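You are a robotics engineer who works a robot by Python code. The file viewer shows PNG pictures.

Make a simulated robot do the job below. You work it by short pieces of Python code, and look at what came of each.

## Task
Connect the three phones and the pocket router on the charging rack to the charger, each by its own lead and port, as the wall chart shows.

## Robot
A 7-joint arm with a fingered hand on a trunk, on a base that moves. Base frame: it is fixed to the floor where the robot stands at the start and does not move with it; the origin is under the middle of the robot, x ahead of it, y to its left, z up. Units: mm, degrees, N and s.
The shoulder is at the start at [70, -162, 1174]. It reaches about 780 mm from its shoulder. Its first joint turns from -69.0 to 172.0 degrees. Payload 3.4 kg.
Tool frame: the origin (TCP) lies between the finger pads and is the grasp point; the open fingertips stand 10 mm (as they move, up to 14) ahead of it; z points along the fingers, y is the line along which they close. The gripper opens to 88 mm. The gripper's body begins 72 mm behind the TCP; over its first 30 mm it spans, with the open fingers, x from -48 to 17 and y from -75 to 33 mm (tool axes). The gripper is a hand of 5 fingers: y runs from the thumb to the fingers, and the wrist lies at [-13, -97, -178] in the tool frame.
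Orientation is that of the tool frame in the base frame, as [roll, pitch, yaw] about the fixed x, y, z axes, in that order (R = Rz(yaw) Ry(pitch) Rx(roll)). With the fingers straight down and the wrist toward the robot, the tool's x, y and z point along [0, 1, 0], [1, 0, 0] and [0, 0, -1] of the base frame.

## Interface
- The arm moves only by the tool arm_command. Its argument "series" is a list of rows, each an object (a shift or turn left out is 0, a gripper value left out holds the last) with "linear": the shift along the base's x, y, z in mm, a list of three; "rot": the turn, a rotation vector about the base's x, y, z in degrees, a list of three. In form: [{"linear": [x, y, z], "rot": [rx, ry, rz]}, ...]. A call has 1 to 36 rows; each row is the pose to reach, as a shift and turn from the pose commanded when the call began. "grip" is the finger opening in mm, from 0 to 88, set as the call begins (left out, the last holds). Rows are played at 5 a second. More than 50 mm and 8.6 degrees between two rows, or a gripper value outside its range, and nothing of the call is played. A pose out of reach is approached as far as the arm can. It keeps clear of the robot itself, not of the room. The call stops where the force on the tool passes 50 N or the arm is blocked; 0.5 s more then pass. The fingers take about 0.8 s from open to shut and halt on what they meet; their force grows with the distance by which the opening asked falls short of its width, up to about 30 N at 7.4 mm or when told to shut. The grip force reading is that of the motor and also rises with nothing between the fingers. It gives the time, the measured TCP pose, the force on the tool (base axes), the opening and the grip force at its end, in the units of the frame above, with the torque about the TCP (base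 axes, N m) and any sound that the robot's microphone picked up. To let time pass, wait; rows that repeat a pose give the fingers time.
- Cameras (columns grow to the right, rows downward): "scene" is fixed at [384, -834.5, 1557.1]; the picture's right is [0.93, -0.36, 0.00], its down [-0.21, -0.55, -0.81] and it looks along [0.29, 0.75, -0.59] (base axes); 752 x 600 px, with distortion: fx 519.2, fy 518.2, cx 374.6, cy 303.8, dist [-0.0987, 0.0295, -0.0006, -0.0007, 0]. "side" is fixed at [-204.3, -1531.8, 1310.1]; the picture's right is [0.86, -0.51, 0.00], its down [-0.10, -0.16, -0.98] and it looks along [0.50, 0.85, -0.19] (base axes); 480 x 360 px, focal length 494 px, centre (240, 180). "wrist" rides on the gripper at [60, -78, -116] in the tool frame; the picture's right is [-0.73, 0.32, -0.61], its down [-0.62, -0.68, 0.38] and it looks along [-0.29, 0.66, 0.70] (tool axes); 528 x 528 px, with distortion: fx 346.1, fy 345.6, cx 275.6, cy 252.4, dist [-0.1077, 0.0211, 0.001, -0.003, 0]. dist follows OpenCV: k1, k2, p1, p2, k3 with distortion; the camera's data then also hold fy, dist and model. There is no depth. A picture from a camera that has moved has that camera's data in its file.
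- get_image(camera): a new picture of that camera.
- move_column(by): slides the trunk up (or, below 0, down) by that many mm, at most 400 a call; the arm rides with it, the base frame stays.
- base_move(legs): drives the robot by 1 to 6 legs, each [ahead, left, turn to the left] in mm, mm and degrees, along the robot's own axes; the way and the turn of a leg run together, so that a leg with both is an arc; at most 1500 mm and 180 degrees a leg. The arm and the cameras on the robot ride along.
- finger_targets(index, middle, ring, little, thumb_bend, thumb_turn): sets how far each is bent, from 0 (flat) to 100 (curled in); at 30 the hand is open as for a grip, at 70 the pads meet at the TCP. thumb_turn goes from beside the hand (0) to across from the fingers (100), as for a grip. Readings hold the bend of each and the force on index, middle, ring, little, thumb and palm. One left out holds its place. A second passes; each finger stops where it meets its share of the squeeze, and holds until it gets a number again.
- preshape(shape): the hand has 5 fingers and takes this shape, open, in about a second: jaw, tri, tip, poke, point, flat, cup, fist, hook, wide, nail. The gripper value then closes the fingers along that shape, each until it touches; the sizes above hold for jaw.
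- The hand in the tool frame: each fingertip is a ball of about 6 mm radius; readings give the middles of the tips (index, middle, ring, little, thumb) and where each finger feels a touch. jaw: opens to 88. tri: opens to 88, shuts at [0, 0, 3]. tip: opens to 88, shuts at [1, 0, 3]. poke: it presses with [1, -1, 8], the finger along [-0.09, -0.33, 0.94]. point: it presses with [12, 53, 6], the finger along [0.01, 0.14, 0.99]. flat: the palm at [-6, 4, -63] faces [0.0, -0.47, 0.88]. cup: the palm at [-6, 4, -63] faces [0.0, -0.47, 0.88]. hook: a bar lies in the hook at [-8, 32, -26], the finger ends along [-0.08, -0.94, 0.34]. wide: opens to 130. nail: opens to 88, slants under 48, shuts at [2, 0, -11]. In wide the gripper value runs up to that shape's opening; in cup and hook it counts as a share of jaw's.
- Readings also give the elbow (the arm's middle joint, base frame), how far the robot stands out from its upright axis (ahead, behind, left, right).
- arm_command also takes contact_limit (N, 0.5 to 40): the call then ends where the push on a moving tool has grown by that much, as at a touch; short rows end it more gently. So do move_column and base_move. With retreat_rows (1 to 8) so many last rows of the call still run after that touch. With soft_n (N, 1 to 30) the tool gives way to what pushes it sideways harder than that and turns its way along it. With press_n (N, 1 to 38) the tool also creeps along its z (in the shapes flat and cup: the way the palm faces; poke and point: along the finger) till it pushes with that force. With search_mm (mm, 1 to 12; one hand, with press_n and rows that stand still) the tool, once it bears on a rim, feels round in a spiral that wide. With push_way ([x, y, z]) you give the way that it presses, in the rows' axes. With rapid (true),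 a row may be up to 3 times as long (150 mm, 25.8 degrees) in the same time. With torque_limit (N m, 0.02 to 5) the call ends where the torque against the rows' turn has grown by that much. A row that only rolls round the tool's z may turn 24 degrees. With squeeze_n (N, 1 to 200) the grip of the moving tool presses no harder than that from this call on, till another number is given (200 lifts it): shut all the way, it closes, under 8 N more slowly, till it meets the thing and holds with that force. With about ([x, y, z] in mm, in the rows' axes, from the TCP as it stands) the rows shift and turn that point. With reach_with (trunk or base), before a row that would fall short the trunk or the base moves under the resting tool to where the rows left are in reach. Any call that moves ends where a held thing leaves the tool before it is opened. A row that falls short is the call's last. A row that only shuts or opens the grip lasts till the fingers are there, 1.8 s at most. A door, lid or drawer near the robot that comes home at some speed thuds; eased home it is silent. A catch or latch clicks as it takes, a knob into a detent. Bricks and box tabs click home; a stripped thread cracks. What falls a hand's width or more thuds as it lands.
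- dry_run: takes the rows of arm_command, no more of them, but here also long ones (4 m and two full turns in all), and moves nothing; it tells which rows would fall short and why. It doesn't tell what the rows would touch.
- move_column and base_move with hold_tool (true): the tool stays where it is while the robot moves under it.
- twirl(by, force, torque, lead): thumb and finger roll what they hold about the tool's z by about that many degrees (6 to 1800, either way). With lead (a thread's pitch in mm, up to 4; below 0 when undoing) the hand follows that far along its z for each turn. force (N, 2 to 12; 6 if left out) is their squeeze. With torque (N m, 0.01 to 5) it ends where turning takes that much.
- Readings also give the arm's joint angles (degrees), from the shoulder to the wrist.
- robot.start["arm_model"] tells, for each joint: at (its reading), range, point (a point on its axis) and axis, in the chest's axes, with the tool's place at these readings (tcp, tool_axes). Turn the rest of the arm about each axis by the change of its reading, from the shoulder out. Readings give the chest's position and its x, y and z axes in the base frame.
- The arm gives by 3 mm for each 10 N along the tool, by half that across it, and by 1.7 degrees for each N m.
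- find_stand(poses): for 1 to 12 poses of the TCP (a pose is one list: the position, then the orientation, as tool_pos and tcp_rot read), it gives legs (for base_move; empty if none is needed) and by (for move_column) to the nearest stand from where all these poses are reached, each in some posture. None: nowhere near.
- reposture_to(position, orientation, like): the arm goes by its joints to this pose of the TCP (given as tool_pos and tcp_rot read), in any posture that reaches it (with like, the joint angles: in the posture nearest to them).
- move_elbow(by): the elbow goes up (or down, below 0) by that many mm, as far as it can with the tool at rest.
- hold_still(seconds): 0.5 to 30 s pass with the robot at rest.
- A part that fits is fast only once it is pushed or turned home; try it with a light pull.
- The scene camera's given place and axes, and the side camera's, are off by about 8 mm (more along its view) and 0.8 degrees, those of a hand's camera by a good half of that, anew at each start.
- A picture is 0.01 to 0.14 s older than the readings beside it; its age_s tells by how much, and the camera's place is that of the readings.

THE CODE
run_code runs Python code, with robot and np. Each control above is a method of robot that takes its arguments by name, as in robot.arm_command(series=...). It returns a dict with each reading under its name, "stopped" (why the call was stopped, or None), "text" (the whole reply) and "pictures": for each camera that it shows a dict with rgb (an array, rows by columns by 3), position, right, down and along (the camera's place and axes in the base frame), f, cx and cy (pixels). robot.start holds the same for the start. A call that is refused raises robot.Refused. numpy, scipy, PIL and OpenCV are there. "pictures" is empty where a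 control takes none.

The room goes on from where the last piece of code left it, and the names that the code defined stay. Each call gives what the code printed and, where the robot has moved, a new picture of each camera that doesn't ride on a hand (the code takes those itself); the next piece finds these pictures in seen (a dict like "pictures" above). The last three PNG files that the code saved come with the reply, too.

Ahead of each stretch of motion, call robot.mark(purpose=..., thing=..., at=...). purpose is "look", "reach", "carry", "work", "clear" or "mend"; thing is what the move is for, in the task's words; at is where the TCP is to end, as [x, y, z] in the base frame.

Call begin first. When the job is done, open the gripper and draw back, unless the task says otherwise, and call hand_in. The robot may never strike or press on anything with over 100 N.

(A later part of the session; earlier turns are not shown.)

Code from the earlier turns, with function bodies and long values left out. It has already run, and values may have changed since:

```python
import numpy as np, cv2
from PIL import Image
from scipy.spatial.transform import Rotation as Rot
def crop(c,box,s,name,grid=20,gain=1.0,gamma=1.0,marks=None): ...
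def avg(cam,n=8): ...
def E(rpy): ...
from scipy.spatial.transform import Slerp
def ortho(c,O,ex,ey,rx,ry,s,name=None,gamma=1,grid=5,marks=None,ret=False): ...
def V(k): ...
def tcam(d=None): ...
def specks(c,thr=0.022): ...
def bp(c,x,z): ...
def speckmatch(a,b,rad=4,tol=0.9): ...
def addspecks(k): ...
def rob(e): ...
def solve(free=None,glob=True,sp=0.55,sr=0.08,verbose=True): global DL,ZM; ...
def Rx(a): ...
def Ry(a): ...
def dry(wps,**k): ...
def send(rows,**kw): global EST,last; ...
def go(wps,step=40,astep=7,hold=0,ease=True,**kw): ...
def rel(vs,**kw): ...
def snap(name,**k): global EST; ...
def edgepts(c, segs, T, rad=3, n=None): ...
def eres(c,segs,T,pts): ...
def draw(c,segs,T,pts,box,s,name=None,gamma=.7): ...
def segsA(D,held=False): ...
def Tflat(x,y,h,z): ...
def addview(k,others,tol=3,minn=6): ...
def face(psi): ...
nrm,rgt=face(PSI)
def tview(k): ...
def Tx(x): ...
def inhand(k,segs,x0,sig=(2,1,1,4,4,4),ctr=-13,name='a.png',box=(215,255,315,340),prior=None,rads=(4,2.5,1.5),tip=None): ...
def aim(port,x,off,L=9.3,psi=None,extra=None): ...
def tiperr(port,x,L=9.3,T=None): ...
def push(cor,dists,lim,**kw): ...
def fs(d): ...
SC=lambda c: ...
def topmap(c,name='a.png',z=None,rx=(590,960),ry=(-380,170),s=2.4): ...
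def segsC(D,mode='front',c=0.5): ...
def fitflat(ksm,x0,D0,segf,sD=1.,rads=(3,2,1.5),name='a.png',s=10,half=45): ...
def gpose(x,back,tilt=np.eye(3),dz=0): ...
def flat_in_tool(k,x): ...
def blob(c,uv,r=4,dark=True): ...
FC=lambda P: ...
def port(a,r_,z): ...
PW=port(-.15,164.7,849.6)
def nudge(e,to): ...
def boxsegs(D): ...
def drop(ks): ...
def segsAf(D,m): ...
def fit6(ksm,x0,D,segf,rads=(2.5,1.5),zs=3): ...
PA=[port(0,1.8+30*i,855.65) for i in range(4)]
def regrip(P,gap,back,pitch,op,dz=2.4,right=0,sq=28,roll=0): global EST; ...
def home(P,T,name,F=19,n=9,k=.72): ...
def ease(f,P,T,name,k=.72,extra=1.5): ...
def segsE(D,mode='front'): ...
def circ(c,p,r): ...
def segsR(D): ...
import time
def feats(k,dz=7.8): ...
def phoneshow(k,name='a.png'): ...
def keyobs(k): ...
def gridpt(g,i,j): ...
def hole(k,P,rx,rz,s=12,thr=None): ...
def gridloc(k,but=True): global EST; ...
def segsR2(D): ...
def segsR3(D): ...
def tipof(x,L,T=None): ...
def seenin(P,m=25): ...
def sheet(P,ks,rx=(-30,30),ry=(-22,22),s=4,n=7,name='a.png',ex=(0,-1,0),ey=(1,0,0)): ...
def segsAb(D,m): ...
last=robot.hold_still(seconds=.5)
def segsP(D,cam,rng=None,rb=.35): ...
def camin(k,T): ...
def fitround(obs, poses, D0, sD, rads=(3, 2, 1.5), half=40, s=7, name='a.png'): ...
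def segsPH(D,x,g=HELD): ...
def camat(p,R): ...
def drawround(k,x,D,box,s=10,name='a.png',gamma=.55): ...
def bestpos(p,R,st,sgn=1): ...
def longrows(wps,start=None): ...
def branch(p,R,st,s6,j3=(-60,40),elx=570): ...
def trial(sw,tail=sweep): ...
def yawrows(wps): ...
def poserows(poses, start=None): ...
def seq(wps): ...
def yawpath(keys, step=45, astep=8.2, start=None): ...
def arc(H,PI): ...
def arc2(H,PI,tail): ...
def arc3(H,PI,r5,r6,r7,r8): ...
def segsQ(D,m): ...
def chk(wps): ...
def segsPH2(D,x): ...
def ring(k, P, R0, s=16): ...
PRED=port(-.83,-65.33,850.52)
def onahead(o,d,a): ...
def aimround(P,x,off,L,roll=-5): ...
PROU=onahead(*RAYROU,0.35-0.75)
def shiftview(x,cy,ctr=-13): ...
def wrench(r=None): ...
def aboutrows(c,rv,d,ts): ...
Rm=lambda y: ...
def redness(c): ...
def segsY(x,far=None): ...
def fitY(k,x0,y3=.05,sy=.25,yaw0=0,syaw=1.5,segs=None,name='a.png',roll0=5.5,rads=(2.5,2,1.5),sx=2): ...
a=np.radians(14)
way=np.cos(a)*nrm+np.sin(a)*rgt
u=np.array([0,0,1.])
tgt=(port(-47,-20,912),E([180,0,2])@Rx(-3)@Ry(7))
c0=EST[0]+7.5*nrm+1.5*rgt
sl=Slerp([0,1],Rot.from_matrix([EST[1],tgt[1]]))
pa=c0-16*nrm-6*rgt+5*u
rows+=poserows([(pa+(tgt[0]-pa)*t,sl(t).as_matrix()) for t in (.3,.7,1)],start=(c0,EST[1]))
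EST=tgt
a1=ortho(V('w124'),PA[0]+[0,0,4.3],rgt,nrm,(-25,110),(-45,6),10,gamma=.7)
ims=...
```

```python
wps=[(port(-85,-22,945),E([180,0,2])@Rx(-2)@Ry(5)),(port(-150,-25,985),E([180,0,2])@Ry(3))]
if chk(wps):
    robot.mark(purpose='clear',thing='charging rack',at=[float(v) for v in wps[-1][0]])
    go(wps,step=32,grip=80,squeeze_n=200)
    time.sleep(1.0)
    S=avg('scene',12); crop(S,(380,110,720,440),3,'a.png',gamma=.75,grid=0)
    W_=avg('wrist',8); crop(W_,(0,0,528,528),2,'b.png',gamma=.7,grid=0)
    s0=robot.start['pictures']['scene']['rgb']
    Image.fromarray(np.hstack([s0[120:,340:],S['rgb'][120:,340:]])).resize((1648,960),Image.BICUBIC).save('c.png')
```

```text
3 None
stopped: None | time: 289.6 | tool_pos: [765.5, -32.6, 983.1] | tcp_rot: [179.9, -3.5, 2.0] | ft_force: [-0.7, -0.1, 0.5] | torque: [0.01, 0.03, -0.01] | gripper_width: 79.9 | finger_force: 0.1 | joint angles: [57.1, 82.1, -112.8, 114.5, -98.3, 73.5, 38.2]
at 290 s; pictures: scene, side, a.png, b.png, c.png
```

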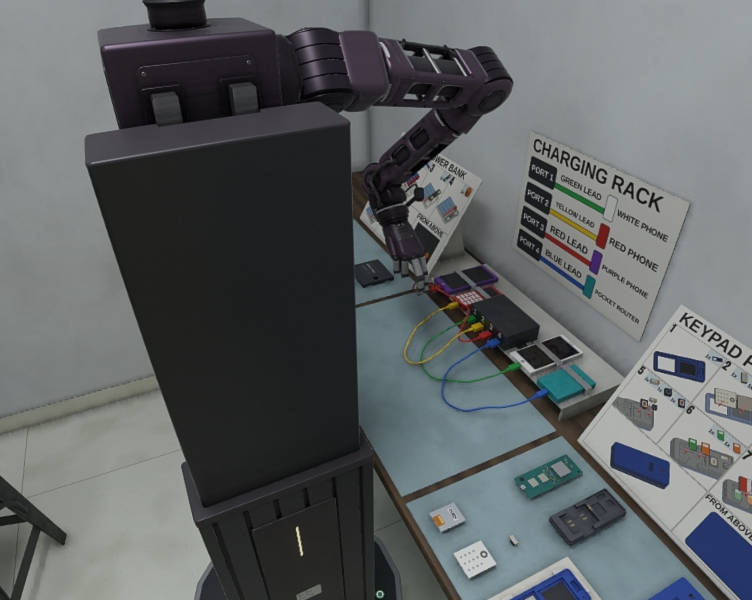

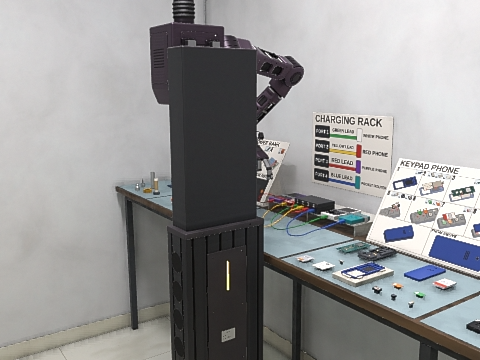

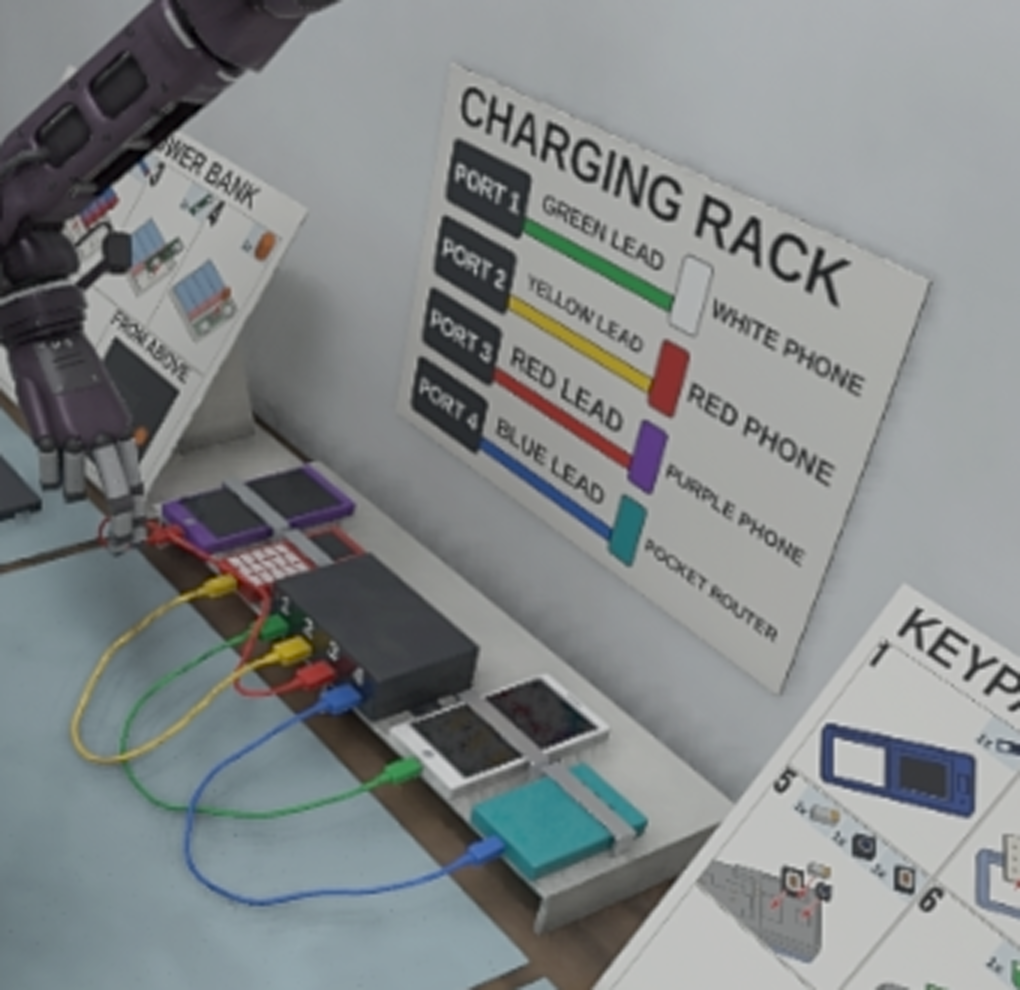

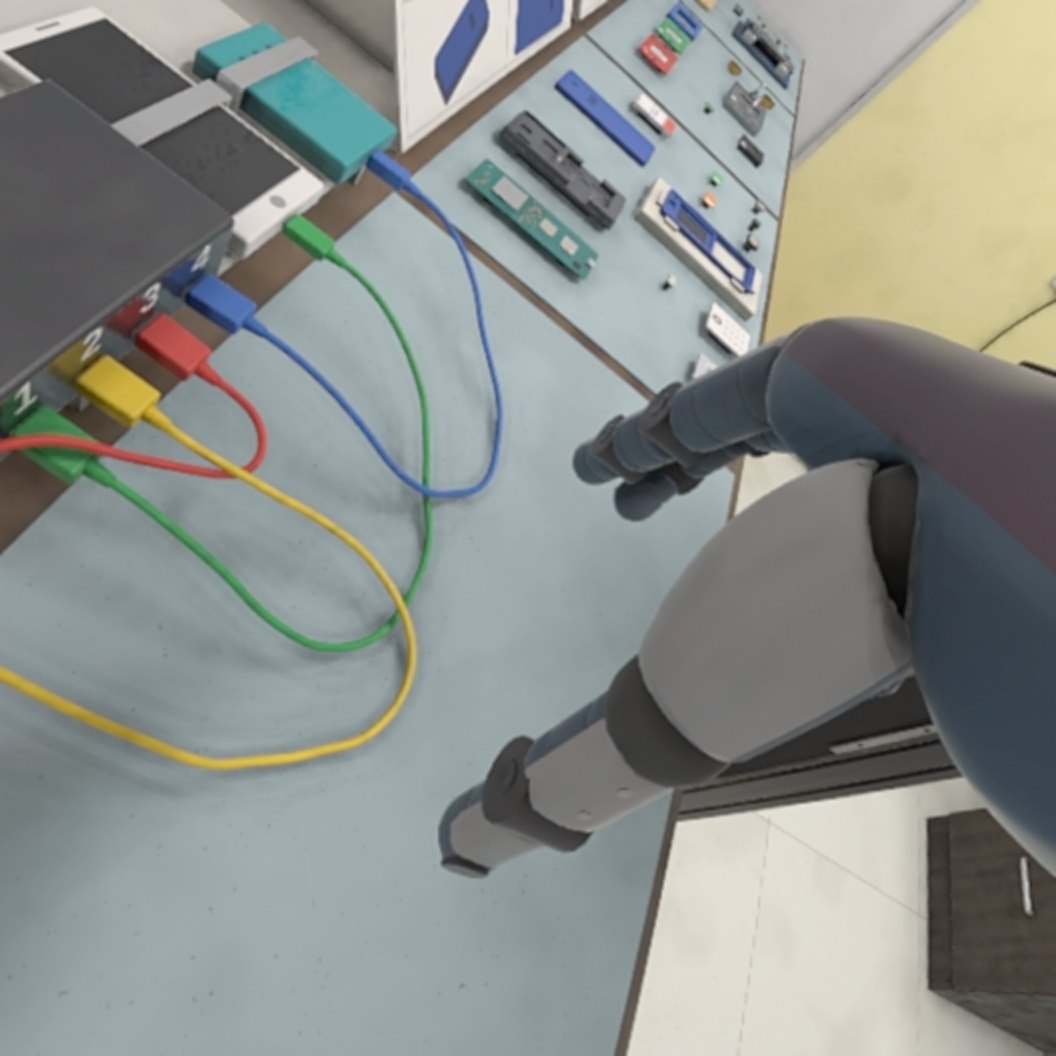

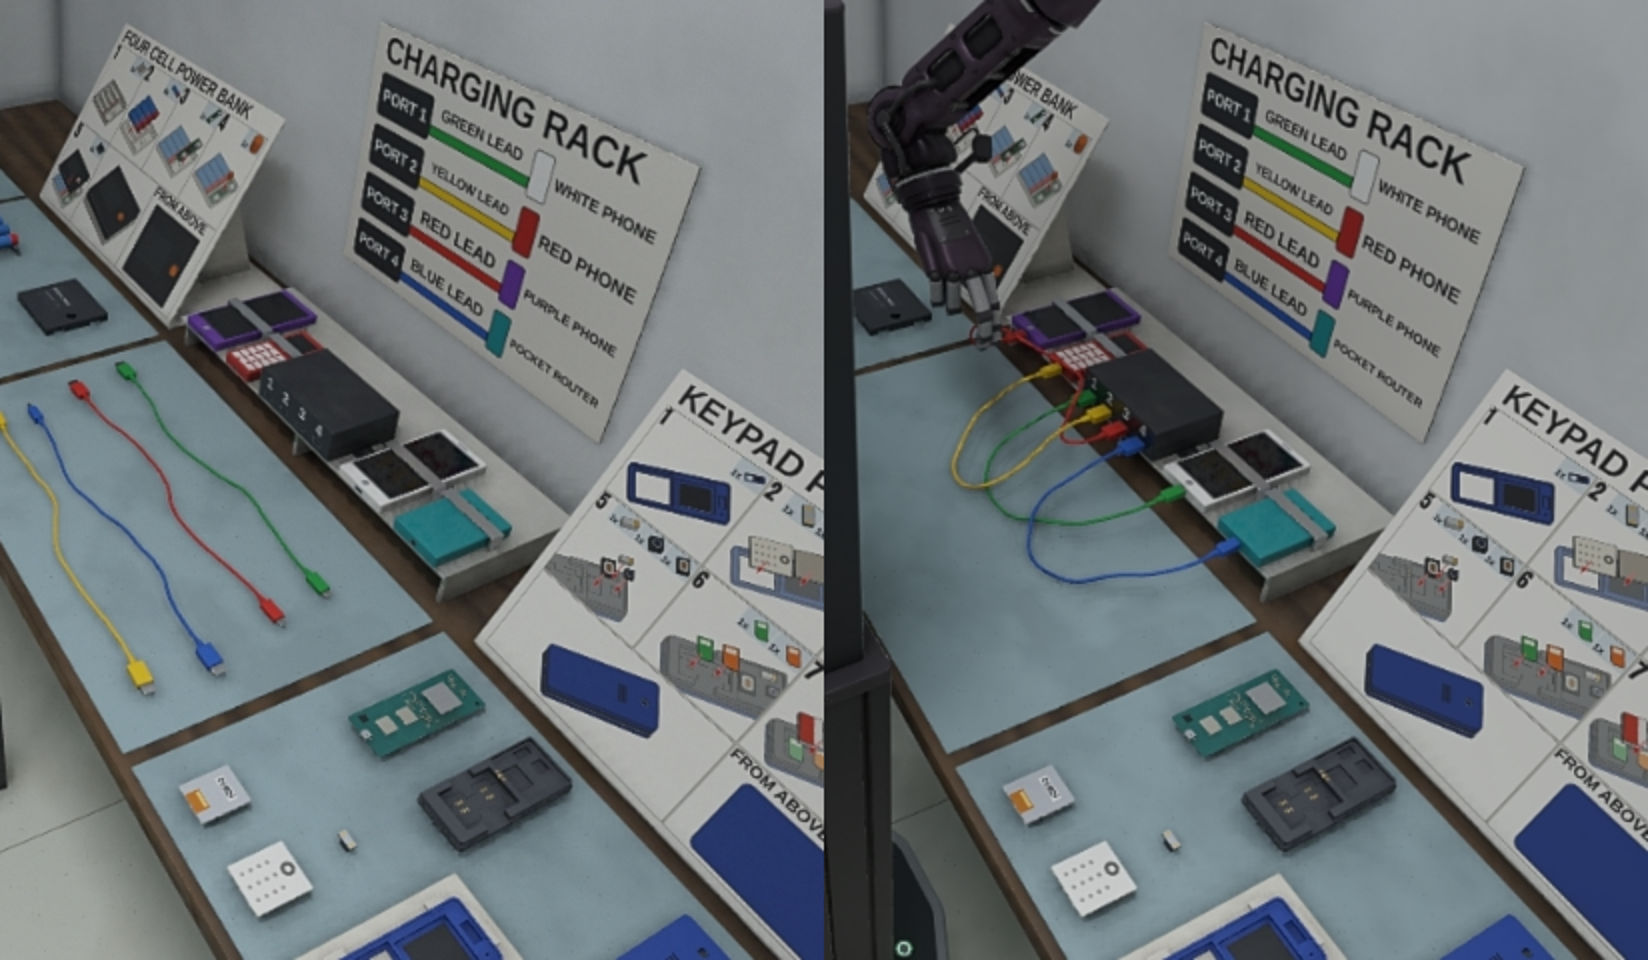

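Request:
hand_in()

```text
Handed in.
```

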